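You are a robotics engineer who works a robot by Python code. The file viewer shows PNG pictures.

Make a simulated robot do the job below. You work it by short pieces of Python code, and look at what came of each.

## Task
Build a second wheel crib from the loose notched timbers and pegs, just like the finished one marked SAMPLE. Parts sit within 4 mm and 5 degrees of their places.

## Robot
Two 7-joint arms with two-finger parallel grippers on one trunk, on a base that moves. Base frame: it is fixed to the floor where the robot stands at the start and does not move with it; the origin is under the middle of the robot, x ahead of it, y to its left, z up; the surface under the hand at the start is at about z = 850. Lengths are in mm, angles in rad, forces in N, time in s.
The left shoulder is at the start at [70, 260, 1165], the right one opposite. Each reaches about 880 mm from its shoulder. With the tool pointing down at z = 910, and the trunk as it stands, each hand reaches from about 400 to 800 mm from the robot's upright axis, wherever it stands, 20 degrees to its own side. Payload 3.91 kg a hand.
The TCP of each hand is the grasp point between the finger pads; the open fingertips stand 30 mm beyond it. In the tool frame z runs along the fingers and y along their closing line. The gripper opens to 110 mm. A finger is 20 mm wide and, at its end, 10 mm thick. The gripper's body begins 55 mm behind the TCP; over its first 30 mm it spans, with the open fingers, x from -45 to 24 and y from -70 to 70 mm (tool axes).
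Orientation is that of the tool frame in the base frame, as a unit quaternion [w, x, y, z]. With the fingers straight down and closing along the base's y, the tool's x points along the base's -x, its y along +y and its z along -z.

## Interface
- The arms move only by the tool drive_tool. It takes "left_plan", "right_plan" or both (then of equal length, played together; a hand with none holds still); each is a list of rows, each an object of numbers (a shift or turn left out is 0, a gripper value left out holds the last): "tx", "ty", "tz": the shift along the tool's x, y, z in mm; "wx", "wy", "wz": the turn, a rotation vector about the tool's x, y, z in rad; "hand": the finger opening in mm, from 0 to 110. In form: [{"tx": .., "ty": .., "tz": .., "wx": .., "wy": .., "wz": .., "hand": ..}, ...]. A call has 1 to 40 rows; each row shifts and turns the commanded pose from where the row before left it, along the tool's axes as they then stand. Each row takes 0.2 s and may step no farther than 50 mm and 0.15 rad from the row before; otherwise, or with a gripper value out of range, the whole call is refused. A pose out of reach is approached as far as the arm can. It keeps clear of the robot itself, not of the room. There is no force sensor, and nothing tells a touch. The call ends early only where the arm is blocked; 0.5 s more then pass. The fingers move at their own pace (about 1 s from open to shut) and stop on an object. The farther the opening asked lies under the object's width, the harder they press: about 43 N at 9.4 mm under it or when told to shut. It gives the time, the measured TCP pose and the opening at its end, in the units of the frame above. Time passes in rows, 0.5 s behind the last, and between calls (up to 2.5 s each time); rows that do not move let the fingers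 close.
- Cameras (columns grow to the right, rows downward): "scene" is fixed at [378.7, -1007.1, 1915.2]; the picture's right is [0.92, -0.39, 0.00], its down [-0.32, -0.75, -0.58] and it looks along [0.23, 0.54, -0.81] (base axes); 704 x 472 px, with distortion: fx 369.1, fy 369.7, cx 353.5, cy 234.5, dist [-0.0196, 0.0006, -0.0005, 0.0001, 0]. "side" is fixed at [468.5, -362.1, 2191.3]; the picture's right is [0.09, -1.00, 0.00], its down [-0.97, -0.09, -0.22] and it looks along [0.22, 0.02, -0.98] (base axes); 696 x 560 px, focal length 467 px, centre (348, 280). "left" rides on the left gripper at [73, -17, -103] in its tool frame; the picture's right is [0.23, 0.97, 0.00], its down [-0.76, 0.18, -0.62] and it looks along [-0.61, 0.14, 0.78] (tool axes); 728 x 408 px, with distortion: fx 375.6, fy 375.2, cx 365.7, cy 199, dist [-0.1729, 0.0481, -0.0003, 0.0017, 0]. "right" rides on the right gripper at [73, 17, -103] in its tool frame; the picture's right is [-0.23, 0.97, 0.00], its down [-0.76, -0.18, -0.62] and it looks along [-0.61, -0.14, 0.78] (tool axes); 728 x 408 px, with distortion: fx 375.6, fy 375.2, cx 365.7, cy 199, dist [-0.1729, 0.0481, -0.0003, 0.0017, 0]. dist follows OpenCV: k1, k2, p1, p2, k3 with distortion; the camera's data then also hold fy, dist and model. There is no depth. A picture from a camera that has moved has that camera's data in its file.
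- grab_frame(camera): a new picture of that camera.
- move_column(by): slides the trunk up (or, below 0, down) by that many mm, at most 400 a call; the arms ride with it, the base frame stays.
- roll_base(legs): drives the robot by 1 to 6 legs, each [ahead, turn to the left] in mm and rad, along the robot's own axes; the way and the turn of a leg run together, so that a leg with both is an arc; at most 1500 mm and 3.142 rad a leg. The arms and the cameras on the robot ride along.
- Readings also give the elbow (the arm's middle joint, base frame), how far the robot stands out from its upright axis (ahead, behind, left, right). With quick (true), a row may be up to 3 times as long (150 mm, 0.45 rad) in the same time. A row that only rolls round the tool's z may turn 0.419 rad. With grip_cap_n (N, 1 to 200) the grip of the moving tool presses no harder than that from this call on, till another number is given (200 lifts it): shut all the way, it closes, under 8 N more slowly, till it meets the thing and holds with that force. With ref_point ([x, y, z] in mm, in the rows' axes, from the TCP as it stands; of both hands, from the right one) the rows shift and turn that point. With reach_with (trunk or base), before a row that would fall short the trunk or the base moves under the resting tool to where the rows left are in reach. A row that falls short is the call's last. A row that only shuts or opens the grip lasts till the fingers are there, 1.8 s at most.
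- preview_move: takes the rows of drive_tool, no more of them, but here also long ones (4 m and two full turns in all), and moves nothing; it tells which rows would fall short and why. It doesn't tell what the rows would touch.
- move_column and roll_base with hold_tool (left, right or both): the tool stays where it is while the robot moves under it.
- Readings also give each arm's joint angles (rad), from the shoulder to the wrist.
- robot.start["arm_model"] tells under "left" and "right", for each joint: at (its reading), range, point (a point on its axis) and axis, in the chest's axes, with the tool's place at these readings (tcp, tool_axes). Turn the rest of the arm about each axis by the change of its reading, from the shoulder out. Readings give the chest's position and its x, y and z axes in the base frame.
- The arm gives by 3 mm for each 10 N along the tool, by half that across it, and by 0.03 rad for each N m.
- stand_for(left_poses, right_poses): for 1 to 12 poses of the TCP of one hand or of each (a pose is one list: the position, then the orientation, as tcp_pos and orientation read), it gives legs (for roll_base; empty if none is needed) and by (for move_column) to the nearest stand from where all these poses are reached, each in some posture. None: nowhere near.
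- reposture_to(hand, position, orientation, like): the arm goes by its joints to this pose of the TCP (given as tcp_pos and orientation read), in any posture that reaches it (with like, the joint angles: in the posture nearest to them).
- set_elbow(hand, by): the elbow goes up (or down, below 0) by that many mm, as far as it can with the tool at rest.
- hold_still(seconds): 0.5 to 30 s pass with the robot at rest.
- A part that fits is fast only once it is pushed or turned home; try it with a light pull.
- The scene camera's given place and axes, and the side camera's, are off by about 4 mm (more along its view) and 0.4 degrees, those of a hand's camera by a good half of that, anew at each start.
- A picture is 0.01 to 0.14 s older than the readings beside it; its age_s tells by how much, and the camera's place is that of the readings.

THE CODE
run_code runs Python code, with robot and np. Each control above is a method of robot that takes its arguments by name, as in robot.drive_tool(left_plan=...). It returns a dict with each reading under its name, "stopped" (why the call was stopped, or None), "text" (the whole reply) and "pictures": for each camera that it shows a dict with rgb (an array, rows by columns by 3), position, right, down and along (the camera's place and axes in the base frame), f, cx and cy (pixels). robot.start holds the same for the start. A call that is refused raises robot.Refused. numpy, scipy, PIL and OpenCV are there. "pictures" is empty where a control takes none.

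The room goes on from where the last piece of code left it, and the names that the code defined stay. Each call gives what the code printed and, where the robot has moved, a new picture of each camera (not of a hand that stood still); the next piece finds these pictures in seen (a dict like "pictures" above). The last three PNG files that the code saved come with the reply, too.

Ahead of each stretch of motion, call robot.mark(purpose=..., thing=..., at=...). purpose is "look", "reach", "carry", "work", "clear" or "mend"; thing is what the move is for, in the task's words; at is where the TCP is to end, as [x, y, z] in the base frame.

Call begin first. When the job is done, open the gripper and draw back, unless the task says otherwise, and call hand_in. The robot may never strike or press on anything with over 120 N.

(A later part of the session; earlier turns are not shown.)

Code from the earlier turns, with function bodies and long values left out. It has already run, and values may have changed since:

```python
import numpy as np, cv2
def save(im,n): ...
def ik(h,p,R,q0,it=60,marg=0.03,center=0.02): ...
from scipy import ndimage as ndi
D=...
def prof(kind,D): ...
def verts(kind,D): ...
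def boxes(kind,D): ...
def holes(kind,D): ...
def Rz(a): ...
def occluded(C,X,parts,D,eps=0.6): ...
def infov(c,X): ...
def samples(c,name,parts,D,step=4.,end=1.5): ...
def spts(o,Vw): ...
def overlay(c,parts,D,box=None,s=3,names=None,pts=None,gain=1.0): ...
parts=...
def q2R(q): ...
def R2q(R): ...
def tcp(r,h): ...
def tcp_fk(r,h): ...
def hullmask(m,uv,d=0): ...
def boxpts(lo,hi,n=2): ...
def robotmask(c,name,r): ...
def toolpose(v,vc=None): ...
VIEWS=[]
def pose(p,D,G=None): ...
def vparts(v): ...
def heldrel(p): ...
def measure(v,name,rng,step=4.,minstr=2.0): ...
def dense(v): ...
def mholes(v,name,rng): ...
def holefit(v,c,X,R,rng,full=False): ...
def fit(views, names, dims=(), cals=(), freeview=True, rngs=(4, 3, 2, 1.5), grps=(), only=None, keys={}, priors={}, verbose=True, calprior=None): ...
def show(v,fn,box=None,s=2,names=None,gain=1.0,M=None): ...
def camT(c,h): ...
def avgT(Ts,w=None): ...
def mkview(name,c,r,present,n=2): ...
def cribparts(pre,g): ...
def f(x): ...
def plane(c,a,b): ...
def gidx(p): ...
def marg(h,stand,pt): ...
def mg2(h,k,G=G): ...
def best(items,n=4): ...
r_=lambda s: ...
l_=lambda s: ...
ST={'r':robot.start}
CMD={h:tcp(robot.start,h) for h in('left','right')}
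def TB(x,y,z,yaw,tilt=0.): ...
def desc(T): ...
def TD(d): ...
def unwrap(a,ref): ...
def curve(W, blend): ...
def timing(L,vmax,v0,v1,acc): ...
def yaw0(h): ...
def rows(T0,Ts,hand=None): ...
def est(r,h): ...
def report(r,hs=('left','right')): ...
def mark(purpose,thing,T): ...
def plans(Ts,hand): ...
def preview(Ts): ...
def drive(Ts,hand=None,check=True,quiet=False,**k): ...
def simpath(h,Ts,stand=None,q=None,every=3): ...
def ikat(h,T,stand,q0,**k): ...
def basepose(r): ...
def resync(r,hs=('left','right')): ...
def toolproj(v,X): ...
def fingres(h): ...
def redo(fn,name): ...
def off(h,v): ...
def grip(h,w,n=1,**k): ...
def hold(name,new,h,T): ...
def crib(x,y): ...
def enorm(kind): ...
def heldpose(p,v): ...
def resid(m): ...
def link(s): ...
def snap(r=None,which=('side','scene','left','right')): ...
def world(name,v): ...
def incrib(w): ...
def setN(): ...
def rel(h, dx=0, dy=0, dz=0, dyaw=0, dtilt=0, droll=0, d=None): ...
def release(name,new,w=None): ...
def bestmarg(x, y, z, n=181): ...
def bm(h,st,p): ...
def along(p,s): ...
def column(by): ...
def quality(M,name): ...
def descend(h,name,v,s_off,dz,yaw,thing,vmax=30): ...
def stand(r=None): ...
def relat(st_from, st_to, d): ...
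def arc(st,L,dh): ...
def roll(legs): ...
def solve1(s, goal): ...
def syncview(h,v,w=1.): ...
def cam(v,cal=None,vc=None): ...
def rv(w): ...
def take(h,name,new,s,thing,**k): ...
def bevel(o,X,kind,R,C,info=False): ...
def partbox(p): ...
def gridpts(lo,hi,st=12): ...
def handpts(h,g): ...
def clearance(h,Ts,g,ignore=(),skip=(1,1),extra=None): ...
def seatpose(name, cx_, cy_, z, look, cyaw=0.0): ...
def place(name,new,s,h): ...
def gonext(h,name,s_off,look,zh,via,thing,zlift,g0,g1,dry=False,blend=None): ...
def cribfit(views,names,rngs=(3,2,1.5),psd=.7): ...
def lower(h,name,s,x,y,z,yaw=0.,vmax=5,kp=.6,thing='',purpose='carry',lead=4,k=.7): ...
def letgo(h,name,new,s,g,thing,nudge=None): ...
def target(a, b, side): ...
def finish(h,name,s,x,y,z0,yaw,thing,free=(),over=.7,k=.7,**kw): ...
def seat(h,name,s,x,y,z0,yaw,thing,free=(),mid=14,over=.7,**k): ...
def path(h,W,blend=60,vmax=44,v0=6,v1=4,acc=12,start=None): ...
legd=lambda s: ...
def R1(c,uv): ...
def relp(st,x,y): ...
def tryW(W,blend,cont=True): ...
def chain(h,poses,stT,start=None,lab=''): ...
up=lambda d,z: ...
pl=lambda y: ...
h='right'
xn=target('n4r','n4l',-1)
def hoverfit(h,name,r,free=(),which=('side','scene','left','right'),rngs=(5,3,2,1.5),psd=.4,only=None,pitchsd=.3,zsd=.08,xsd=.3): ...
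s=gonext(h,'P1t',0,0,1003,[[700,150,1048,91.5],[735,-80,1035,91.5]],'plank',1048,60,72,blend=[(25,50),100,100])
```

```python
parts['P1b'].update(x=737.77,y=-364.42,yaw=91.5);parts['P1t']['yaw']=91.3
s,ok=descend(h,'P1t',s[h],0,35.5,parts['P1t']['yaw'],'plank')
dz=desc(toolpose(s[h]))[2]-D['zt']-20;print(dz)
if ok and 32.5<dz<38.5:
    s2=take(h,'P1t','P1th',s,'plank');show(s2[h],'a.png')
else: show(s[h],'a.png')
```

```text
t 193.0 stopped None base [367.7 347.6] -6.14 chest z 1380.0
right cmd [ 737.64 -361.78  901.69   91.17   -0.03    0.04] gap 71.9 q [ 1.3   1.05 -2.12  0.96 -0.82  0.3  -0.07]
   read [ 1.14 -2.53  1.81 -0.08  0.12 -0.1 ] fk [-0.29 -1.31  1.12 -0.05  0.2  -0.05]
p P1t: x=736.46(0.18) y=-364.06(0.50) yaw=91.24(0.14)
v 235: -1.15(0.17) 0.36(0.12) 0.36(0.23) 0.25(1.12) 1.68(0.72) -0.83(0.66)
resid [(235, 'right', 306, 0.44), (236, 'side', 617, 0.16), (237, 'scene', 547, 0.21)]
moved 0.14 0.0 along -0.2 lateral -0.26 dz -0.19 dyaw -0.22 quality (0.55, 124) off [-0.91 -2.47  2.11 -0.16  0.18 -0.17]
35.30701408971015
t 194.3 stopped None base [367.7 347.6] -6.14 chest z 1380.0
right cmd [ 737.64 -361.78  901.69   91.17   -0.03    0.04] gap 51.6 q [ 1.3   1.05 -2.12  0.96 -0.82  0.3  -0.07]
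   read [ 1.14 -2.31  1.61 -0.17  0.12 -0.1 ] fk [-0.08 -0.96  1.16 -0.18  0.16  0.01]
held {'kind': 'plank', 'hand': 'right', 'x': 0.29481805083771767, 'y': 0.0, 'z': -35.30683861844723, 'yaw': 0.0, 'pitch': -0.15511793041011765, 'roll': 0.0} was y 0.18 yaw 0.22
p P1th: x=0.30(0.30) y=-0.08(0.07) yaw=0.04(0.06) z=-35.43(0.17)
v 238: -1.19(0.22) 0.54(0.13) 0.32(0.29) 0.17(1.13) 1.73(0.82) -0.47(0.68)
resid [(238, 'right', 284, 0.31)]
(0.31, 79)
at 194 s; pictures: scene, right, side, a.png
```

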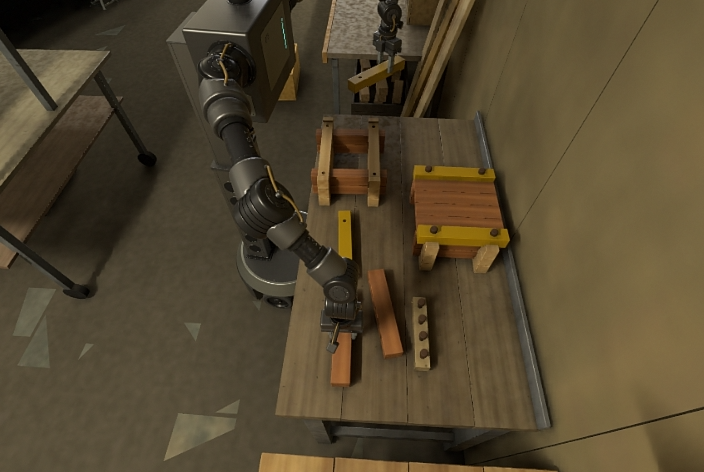

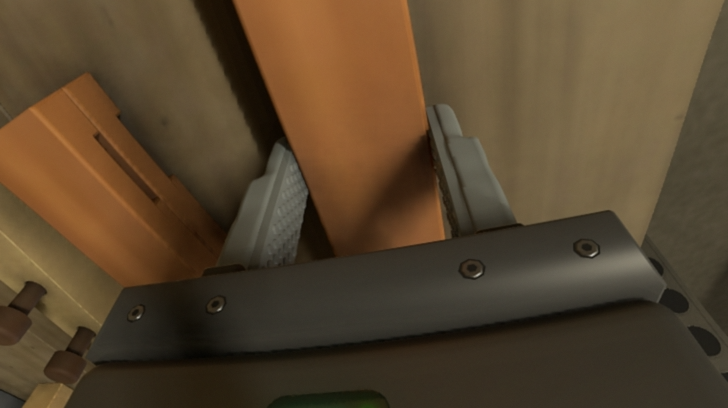

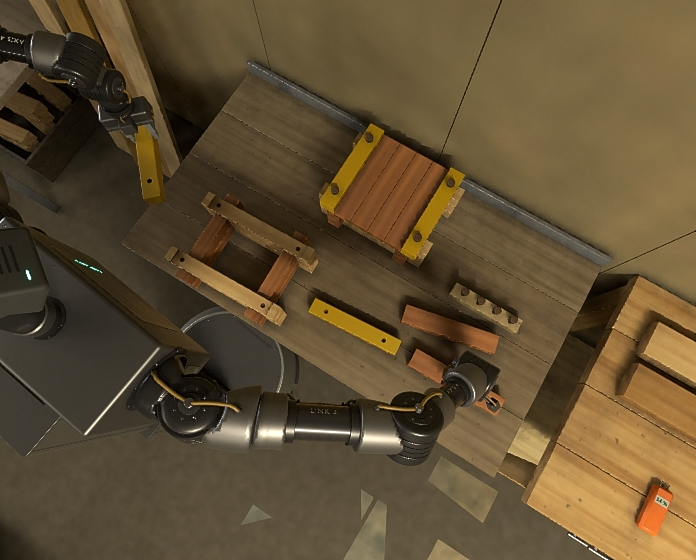

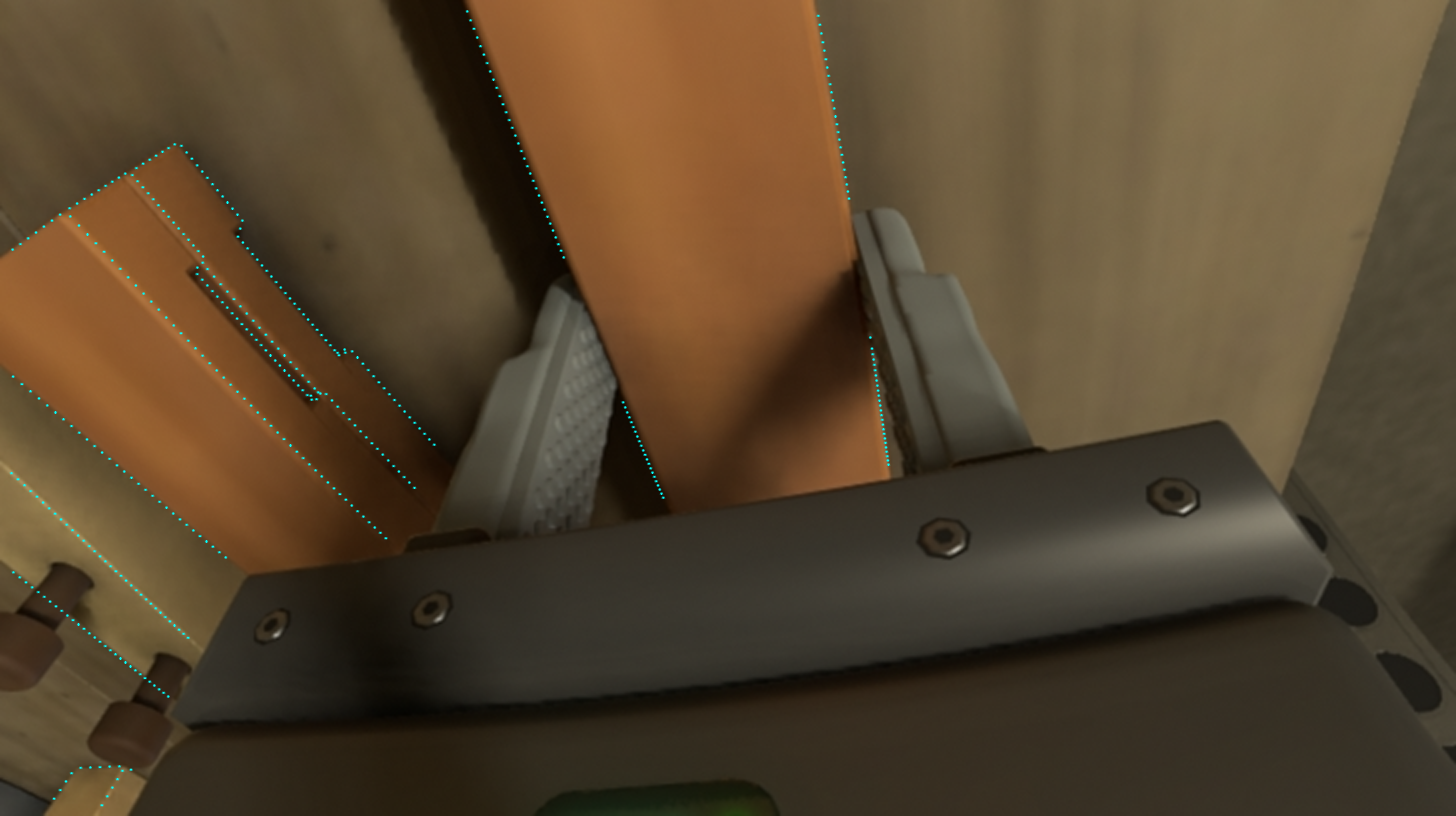

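```python
D['Wp']=52.0
def bx(y):
    wa,wb=incrib(world('n5n',None)),incrib(world('n5f',None))
    return np.mean([w[0]-(y-w[1])*np.radians(w[3]) for w in (wa,wb)]),np.mean([wa[3],wb[3]])
def carryplank(name,y,zh=135,bias=(0,1.2,0),dry=False):
    c=desc(CMD[h]);x,yw=bx(y);sp=seatpose(name,x,y,zh,180,yw)+np.r_[bias,0,0,0]
    y1=unwrap(sp[3],c[3]+90);f=lambda t:c[3]+(y1-c[3])*t
    W=[[c[0],c[1],985,c[3]],[752 if c[0]<800 else 785,-20,1062,f(.65)],[sp[0],sp[1],1062,y1],sp]
    Ts=path(h,W,blend=[(50,80),140,(70,30)],vmax=45);print(len(Ts))
    clearance(h,Ts,52);pr=preview({h:Ts})
    if dry or not pr['text'].startswith('every row'): simpath(h,Ts);return None
    mark('carry','plank',Ts[-1]);r=drive({h:Ts})
    s,M=hoverfit(h,name,r,free=['n5n','n5f'],psd=.25)
    show(s['right'],'a.png');show(s['scene'],'b.png',box=(280,80,460,240),s=6);show(s['side'],'c.png',box=(150,160,360,340),s=5)
    return s
carryplank('P1th',76.8,dry=True)
```

```text
22
clear P1b:9 P1b:32 Y1:54 Y1:70 Y1:82 Y1:91 P2t:101 P2t:110 sCr:109 sCr:78 n5n:61 n5n:41 n5n:40 n5f:41 n5f:40 n5f:40 n5f:40 n5f:40 n5f:38 n5f:27 n5f:7 n5n:0
every row is in reach
0 [ 1.25  1.08 -1.94  0.96 -0.94  0.23 -0.15] 0.0 [ 737.64 -361.78  913.6    91.17]
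3 [ 1.37  1.23 -1.74  1.33 -1.21  0.02 -0.16] 0.0 [ 739.7  -312.6   993.94   99.65]
6 [ 1.49  1.18 -1.79  1.81 -1.29 -0.1  -0.06] 0.0 [ 745.17 -182.41 1025.41  122.09]
9 [ 1.65  0.94 -1.95  2.11 -1.28 -0.12  0.11] 0.0 [ 748.02  -50.71 1050.38  142.82]
12 [ 1.71  0.56 -2.01  2.24 -1.21 -0.13  0.33] 0.0 [ 742.76   82.77 1061.46  157.87]
15 [ 1.73  0.15 -2.    2.18 -1.15 -0.1   0.5 ] 0.0 [ 731.44  216.43 1062.    168.51]
18 [ 1.72 -0.2  -1.94  1.94 -1.14 -0.    0.46] 0.0 [ 719.93  348.82 1059.98  178.82]
21 [ 1.6  -0.3  -1.96  1.78 -1.18 -0.06  0.35] 0.0 [ 716.6   387.21 1018.93 -178.18]
at 194 s; pictures: scene, side
```

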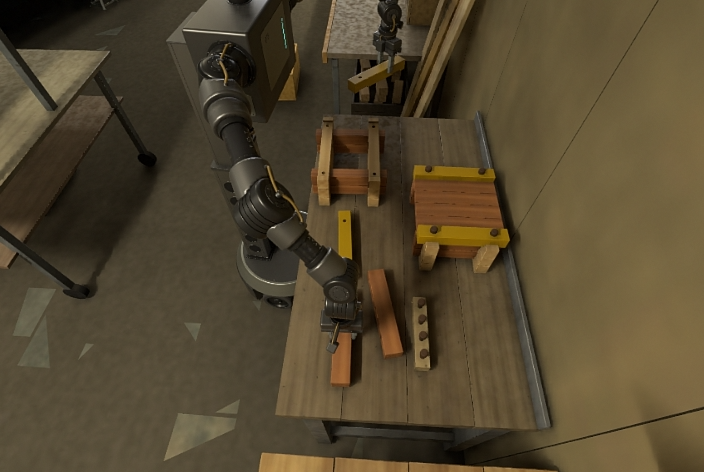

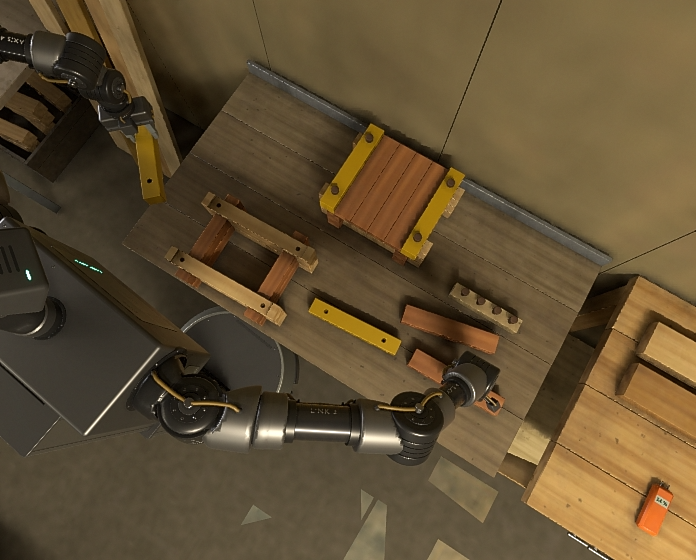

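```python
s=carryplank('P1th',76.8)
```

```text
22
clear P1b:9 P1b:32 Y1:54 Y1:70 Y1:82 Y1:91 P2t:101 P2t:110 sCr:109 sCr:78 n5n:61 n5n:41 n5n:40 n5f:41 n5f:40 n5f:40 n5f:40 n5f:40 n5f:38 n5f:27 n5f:7 n5n:0
every row is in reach
t 199.0 stopped None base [367.7 347.6] -6.14 chest z 1379.0
right cmd [ 716.6   387.21 1018.93 -178.18    0.16    0.  ] gap 51.6 q [ 1.59 -0.3  -1.96  1.78 -1.19 -0.06  0.35]
   read [ 0.11 -0.27 -1.03 -0.05  0.   -0.2 ] fk [ 0.61 -0.54 -0.72 -0.11  0.02 -0.27]
p P1th: x=0.17(0.26) y=-0.15(0.06) z=-35.36(0.08) yaw=0.01(0.05) pitch=0.03(0.22)
p n5n: dx=0.32(0.13) dy=0.31(0.19) yaw=90.19(0.05)
p n5f: dx=-0.10(0.14) dy=0.25(0.12) yaw=90.02(0.05)
v 241: 0.64(0.37) 0.14(0.22) -0.02(0.35) -0.07(0.56) -0.26(0.86) 0.19(0.68)
v 242: 0.73(0.16) -0.69(0.16) -0.07(0.18) -0.83(1.00) 0.59(0.96) 2.19(0.70)
resid [(239, 'side', 475, 0.19), (240, 'scene', 597, 0.24), (241, 'left', 220, 0.27), (242, 'right', 291, 0.25)]
held in crib [  0.42  77.74 133.93   0.13   0.24   0.3 ] (0.44, 119) off [ 0.27 -0.14 -1.13  0.01  0.06 -0.3 ]
   n5n [-89.68   0.31   0.19] (0.24, 84)
   n5f [89.9   0.25  0.02] (0.14, 70)
at 199 s; pictures: scene, right, side, a.png, b.png, c.png
```

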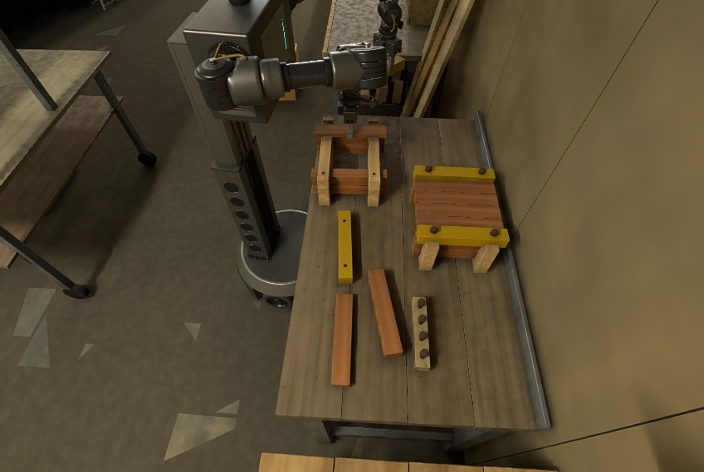

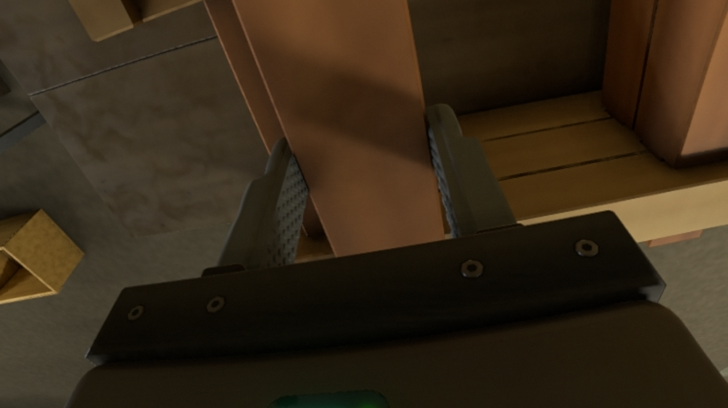

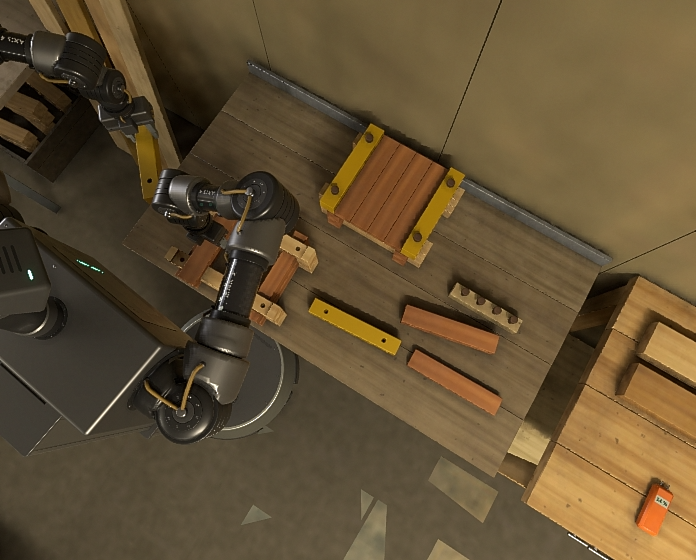

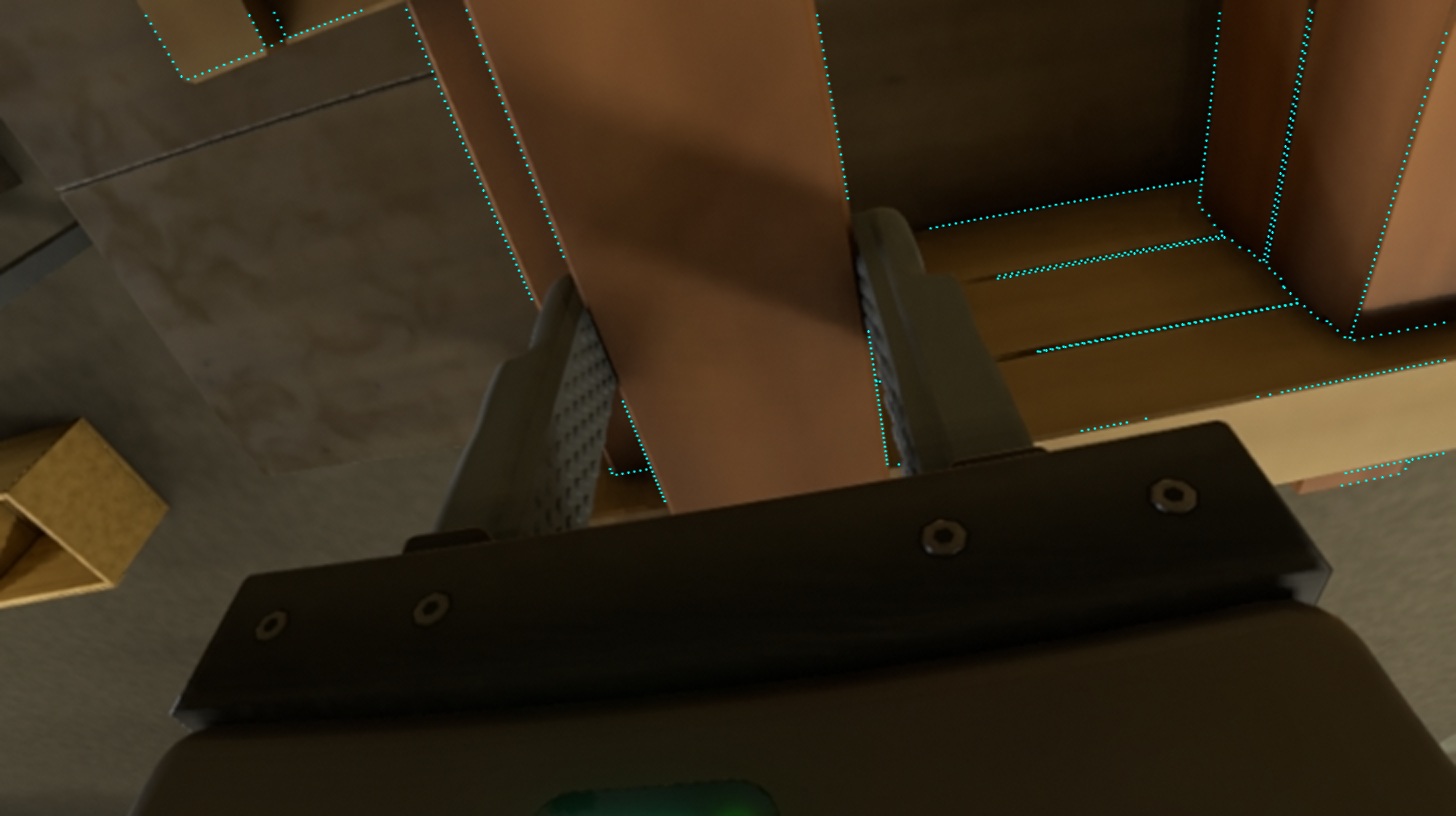

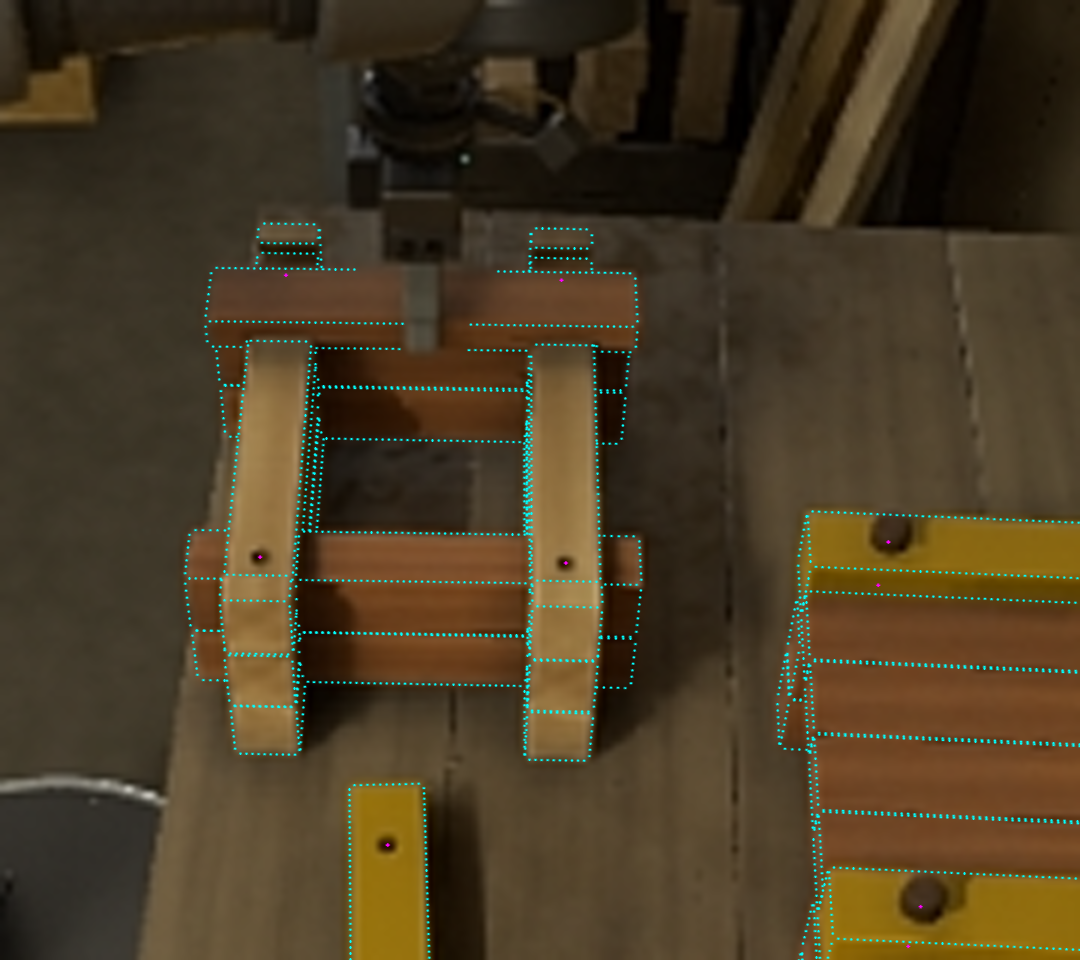

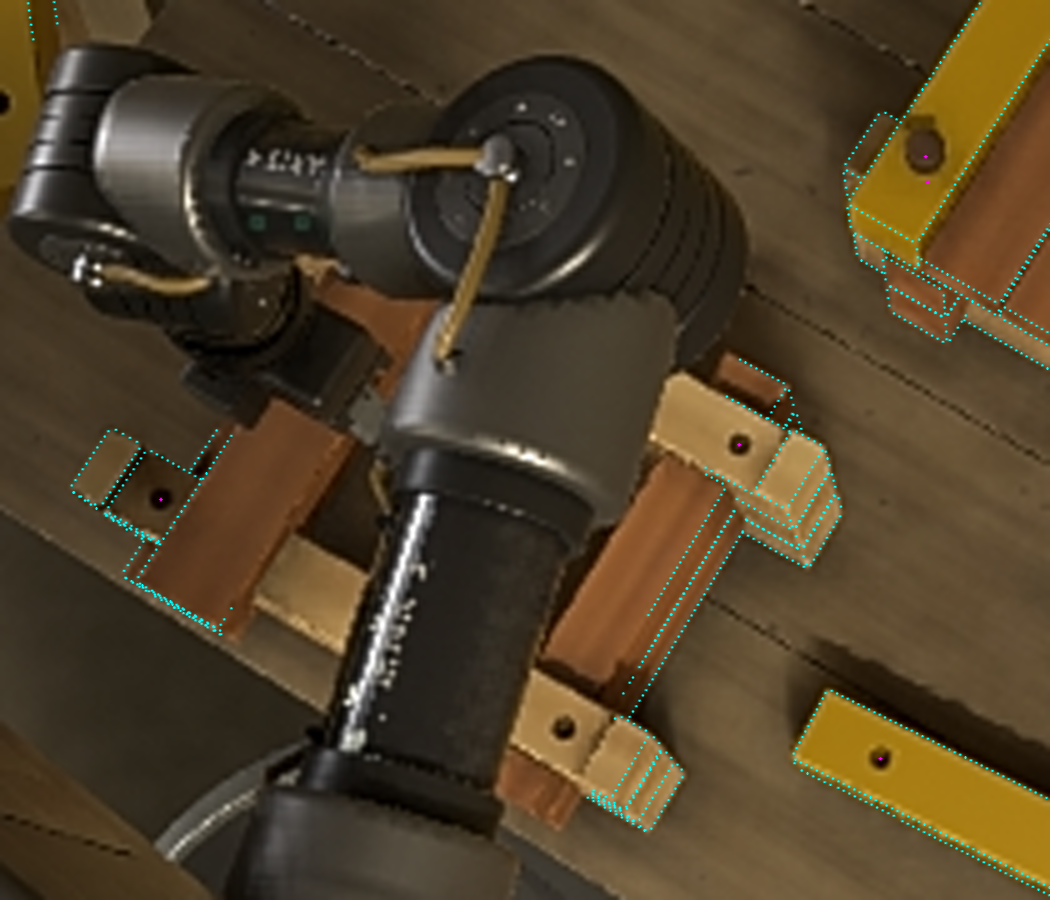

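```python
x,yw=bx(77);print(x,yw)
s,ok=finish(h,'P1th',s,x,76.6,124,yw,'plank',free=['n5n','n5f'],k=.6)
show(s['right'],'a.png');show(s['scene'],'b.png',box=(280,80,460,240),s=6)
```

```text
-0.024056039394537265 0.10224292556340231
t 200.1 stopped None base [367.6 347.6] -6.14 chest z 1379.0
right cmd [ 716.35  386.52 1008.29 -178.22    0.08    0.  ] gap 51.6 q [ 1.57 -0.3  -1.97  1.76 -1.18 -0.07  0.34]
   read [-0.45 -0.42 -1.39 -0.13  0.1  -0.31] fk [ 0.29 -0.03  0.7  -0.11  0.08 -0.29]
p P1th: x=-0.03(0.25) y=-0.14(0.06) z=-35.33(0.08) yaw=0.02(0.05) pitch=0.09(0.20)
p n5n: dx=0.37(0.12) dy=0.41(0.17) yaw=90.20(0.05)
p n5f: dx=0.30(0.14) dy=0.28(0.12) yaw=89.92(0.04)
v 245: 0.04(0.36) 1.39(0.21) -0.06(0.35) 0.64(0.56) 0.07(0.85) 0.64(0.65)
v 246: 0.93(0.15) -0.61(0.14) 0.30(0.16) 0.07(0.97) 1.81(0.89) 1.18(0.67)
resid [(243, 'side', 479, 0.17), (244, 'scene', 599, 0.23), (245, 'left', 222, 0.26), (246, 'right', 324, 0.24)]
held in crib [  0.66  76.75 124.24   0.01   0.25   0.32] (0.37, 122) off [ 0.59 -0.4  -0.23 -0.09  0.07 -0.32]
   n5n [-89.63   0.41   0.2 ] (0.18, 91)
   n5f [90.3   0.28 -0.08] (0.11, 80)
seated True
at 200 s; pictures: scene, right, side, a.png, b.png
```

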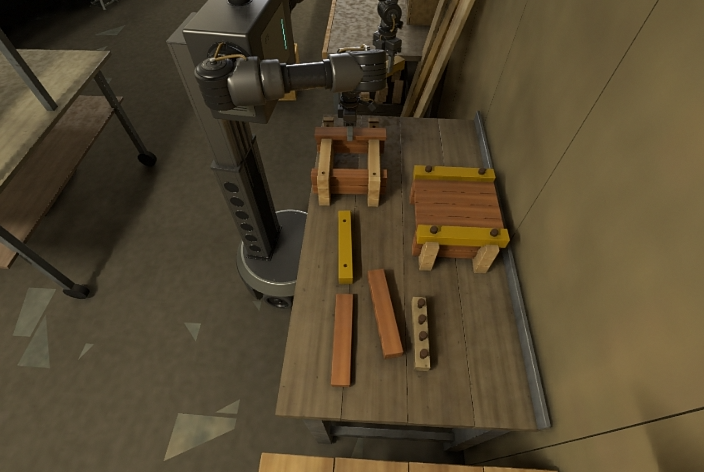

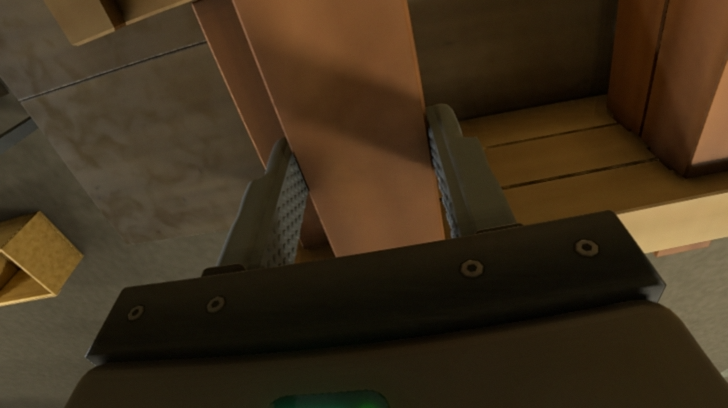

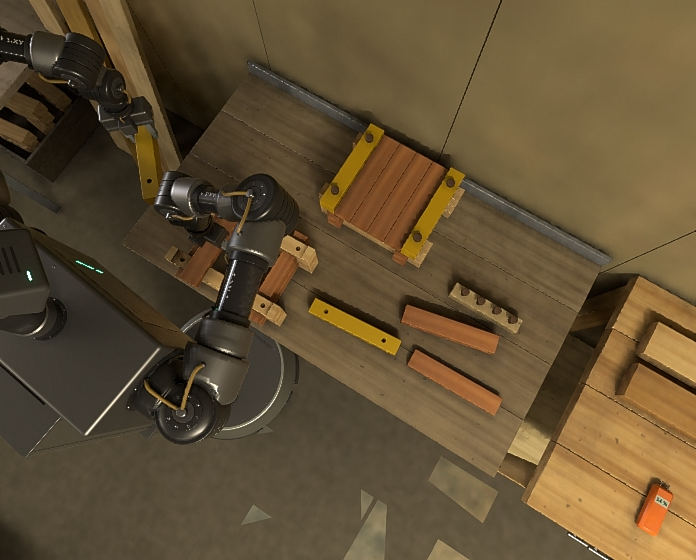

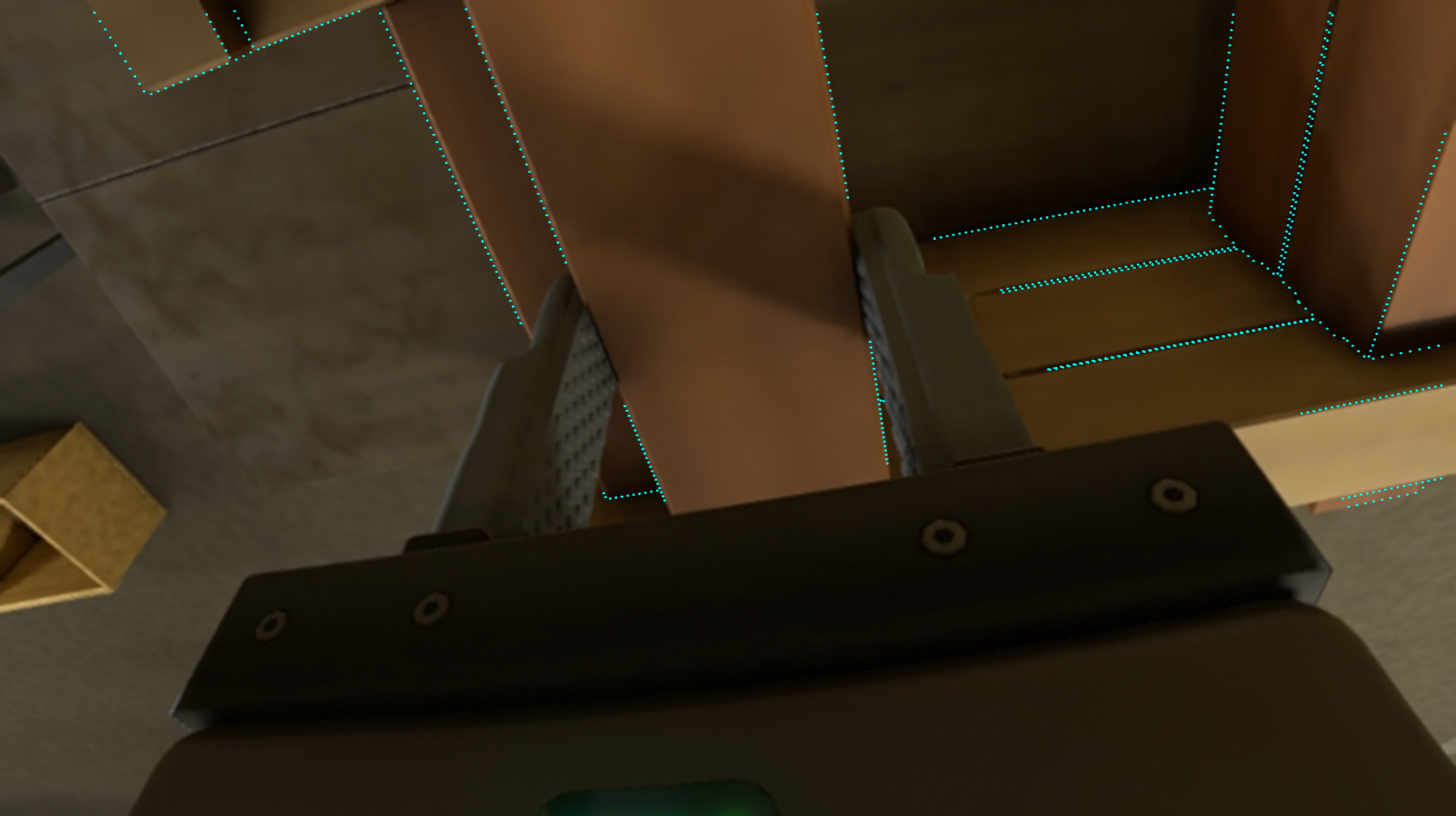

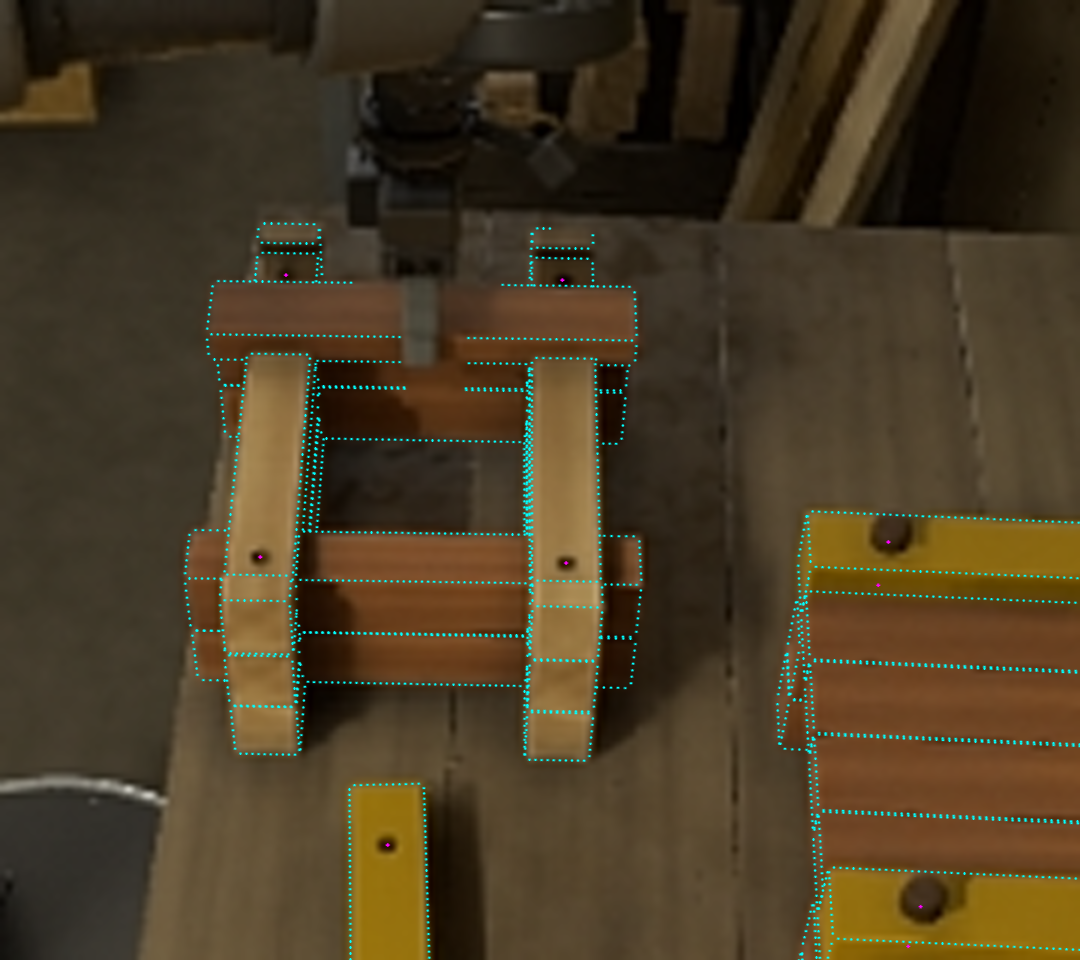

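```python
r=letgo(h,'P1th','nP3',s,60,'plank')
c=desc(CMD['right']);p=parts['P1b']
TR=path('right',[[c[0],c[1],1060,c[3]],[752,-20,1062,c[3]-32],[p['x'],p['y'],985,p['yaw']]],blend=[(25,60),140],vmax=45)
x,yw=bx(127);sp=seatpose('Y2h',x,126.3,150,180,yw)
TL=path('left',[up(sp,45),sp],blend=[(110,35)],vmax=30)
n0=len(TR)-len(TL);print(len(TR),len(TL),sp)
TL=[CMD['left']]*n0+TL
clearance('right',TR,66)
save_=CMD['right'];CMD['right']=TR[n0];clearance('left',TL[n0:],44);CMD['right']=save_
pr=preview({'right':TR,'left':TL})
```

```text
t 200.9 stopped None base [367.7 347.6] -6.14 chest z 1379.0
right cmd [ 716.35  386.52 1008.29 -178.22    0.08    0.  ] gap 59.4 q [ 1.57 -0.3  -1.97  1.76 -1.18 -0.07  0.34]
   read [-0.75  0.88 -0.89 -0.13  0.1  -0.31] fk [ 1.43  0.44  0.33 -0.2   0.1  -0.27]
21 11 [ 758.55  437.16 1051.72 -178.21    0.46   -0.  ]
clear nP3:6 nP3:21 nP3:35 nP3:38 nP3:62 n5f:61 n5f:58 n5f:55 n5f:54 n5f:78 n5f:111 Y1:132 Y1:126 Y1:118 Y1:109 Y1:100 P2t:96 P2t:93 P2t:91 P1b:88 P1b:86
clear n5f:104 n5n:97 n5n:82 n5n:73 n5n:69 n5n:66 nP3:59 nP3:48 nP3:33 nP3:15 nP3:6
every row is in reach
at 201 s; pictures: scene, right, side
```

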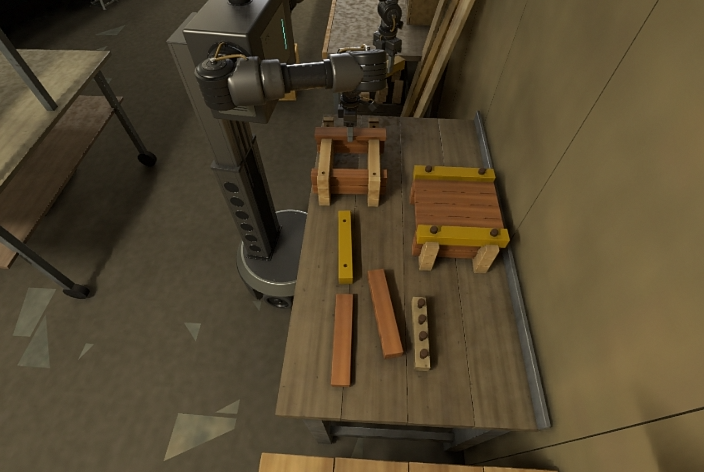

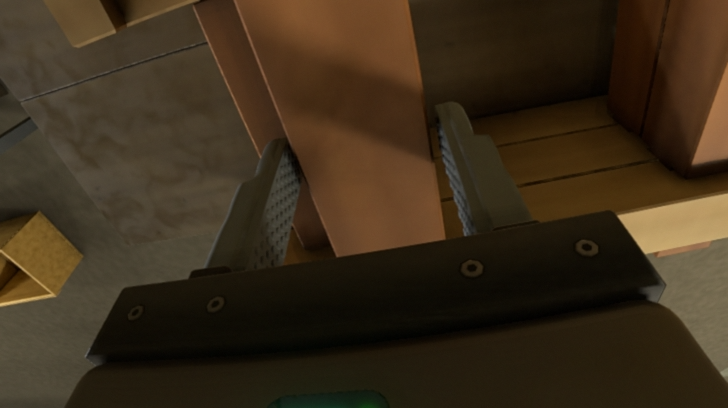

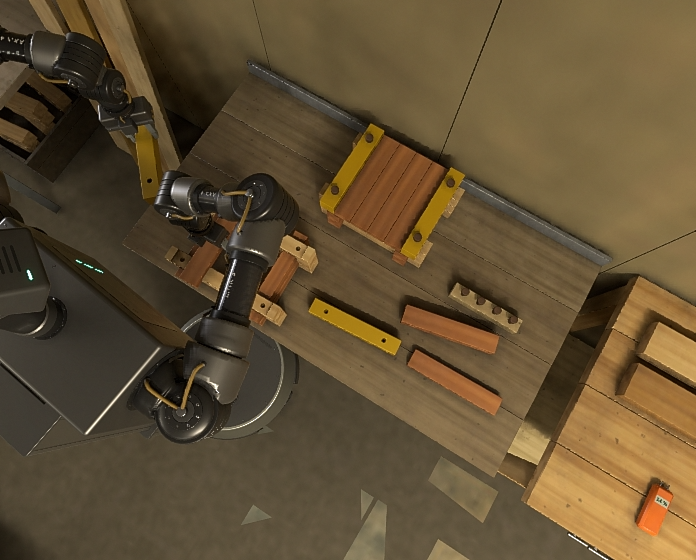

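```python
s,M=hoverfit('left','Y2h',ST['r'],pitchsd=1,zsd=.3)
if abs(parts['Y2h']['pitch']+.46)<.6:
    mark('reach','plank',TR[-1]);r=drive({'right':TR[:n0]+TR[n0:],'left':TL},hand={'right':{4:72}})
    s,M=hoverfit('left','Y2h',r,free=['n5n','n5f','nP3','P1b'],psd=.5)
    show(s['left'],'a.png');show(s['right'],'b.png');show(s['side'],'c.png',box=(150,160,360,340),s=5)
```

```text
p Y2h: x=43.32(0.30) y=0.13(0.06) z=-53.51(0.22) yaw=0.01(0.05) pitch=-1.28(0.35)
v 249: 0.07(0.36) 1.14(0.21) -0.30(0.36) 0.61(0.57) 0.22(0.84) 0.57(0.65)
v 250: 0.41(0.07) -0.45(0.07) 0.19(0.09) 0.05(0.82) -0.01(0.78) 3.82(0.51)
resid [(247, 'side', 479, 0.18), (248, 'scene', 599, 0.24), (249, 'left', 225, 0.34), (250, 'right', 329, 0.34)]
held in crib [ 98.8  315.79 217.77  42.22  -1.24   0.17] (0.36, 73) off [-0.48  0.15  0.67  0.01  0.03 -0.17]
at 201 s; pictures: none, as the robot has not moved
```

```python
ims=[]
for i in (188,193,197,221,241,249):
    v=VIEWS[i];im=v['c']['rgb'][0:110,310:500].astype(float);im=np.clip(im*150/np.median(im[...,0]),0,255).astype(np.uint8)
    ims.append(cv2.resize(im,None,fx=3,fy=3,interpolation=cv2.INTER_CUBIC))
    g=v['c']['rgb'][5:70,375:435,0].astype(float);th=(np.median(g[-4:])+g[35:45,25:35].mean())/2;m=ndi.binary_fill_holes(g<th);yy,xx=np.nonzero(m);print(i,v['name'],v['r']['t'],yy.max()+5,xx.mean()+375,yy.mean()+5)
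save(np.vstack([np.hstack(ims[:3]),np.hstack(ims[3:])]),'a.png')
```

```text
188 left 157.8 54 403.4060205580029 34.75550660792952
193 left 161.9 58 404.19727891156464 36.85034013605442
197 left 165.1 57 403.76430976430976 36.19259259259259
221 left 183.3 57 403.7444519166106 36.16139878950908
241 left 199.0 57 403.68563685636855 36.22222222222222
249 left 200.9 57 403.7027027027027 36.20945945945946
at 201 s; pictures: a.png
```

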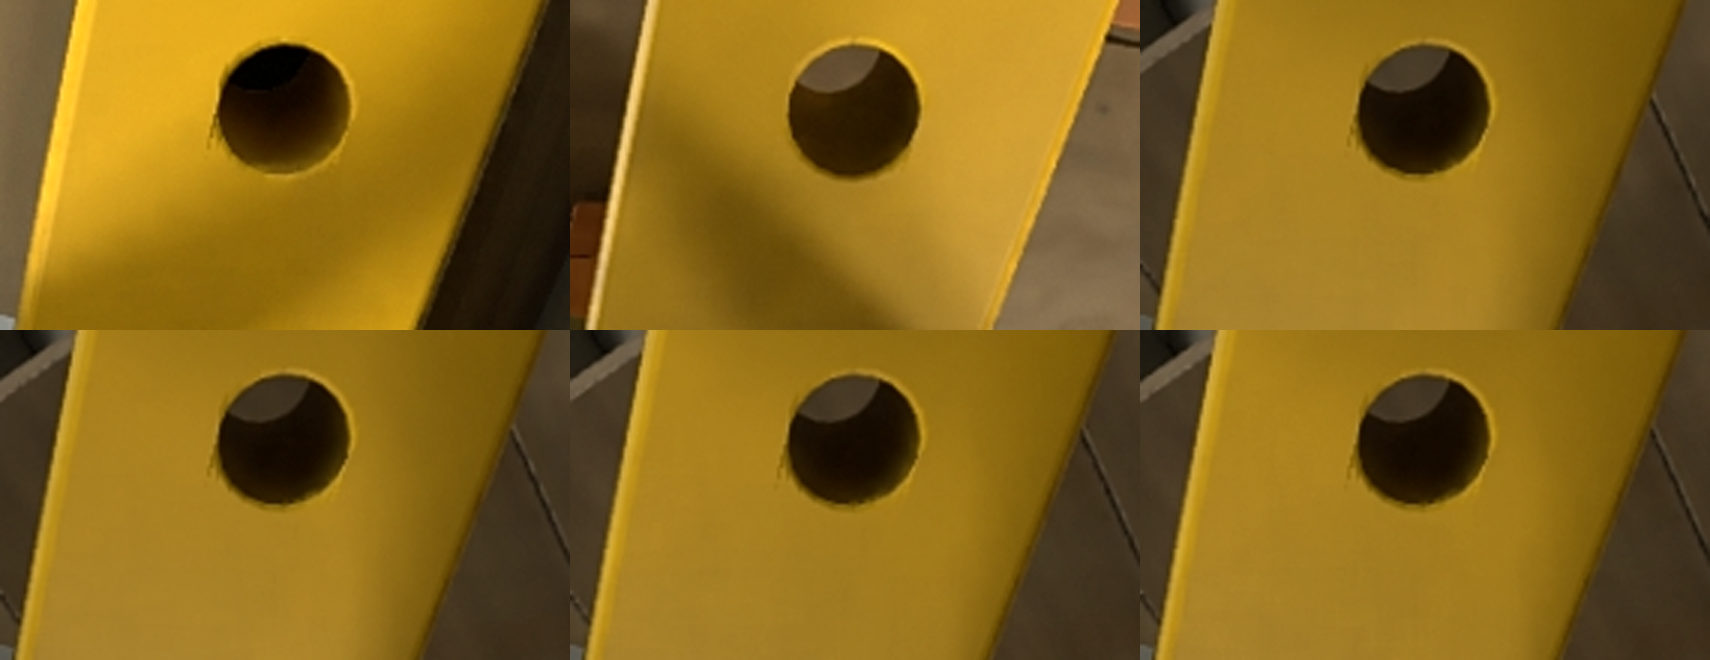

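```python
parts['Y2h'].update(pitch=-.4,z=-53.3)
mark('reach','plank',TR[-1]);r=drive({'right':TR,'left':TL},hand={'right':{4:72}})
s,M=hoverfit('left','Y2h',r,free=['n5n','n5f','nP3','P1b'],psd=.5)
show(s['left'],'a.png');show(s['right'],'b.png');show(s['side'],'c.png',box=(150,160,360,340),s=5)
```

```text
t 205.6 stopped None base [367.7 347.5] -6.14 chest z 1381.4
right cmd [ 737.77 -364.42  985.     91.5     0.      0.  ] gap 72.3 q [ 1.55  1.18 -2.12  1.13 -1.04  0.22 -0.11]
   read [-3.22 -1.73  2.4   0.16  0.19 -0.12] fk [-4.08 -1.7   2.2  -0.03  0.28 -0.25]
left cmd [ 758.55  437.16 1051.72 -178.21    0.46   -0.  ] gap 43.7 q [ 1.67  0.28 -1.98  2.23 -1.21 -0.16  0.47]
   read [-0.31 -1.92  2.38  0.09  0.12  0.01] fk [ 0.48 -0.25  2.25  0.04  0.19 -0.03]
p Y2h: x=43.16(0.23) y=0.20(0.06) z=-53.27(0.08) yaw=-0.04(0.04) pitch=-0.28(0.19)
p n5n: dx=0.05(0.22) dy=0.23(0.20) yaw=90.18(0.08)
p n5f: dx=0.53(0.14) dy=0.01(0.17) yaw=89.98(0.05)
p nP3: dx=0.73(0.33) dy=-3.38(0.20) yaw=0.04(0.10)
p P1b: x=736.78(0.15) y=-364.42(0.31) yaw=91.37(0.08)
v 253: 1.17(0.20) 0.47(0.19) -0.44(0.25) 0.47(0.90) 0.59(0.83) -0.67(0.66)
v 254: -0.36(0.15) -0.40(0.17) 0.77(0.27) 0.18(0.96) 0.97(0.89) -2.13(0.43)
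resid [(251, 'side', 575, 0.18), (252, 'scene', 570, 0.24), (253, 'left', 308, 0.22), (254, 'right', 476, 0.31)]
held in crib [  0.31 125.04 151.42   0.07   0.31  -0.03] (0.41, 115) off [-0.36 -1.35  1.7   0.03  0.13  0.03]
   n5n [-89.95   0.23   0.18] (0.16, 69)
   n5f [90.53  0.01 -0.02] (0.1, 105)
   nP3 [ 0.73 76.51  0.04] (0.27, 102)
   P1b [  -2.07 -673.98   -0.34] (0.25, 183)
at 206 s; pictures: scene, right, left, side, a.png, b.png, c.png
```

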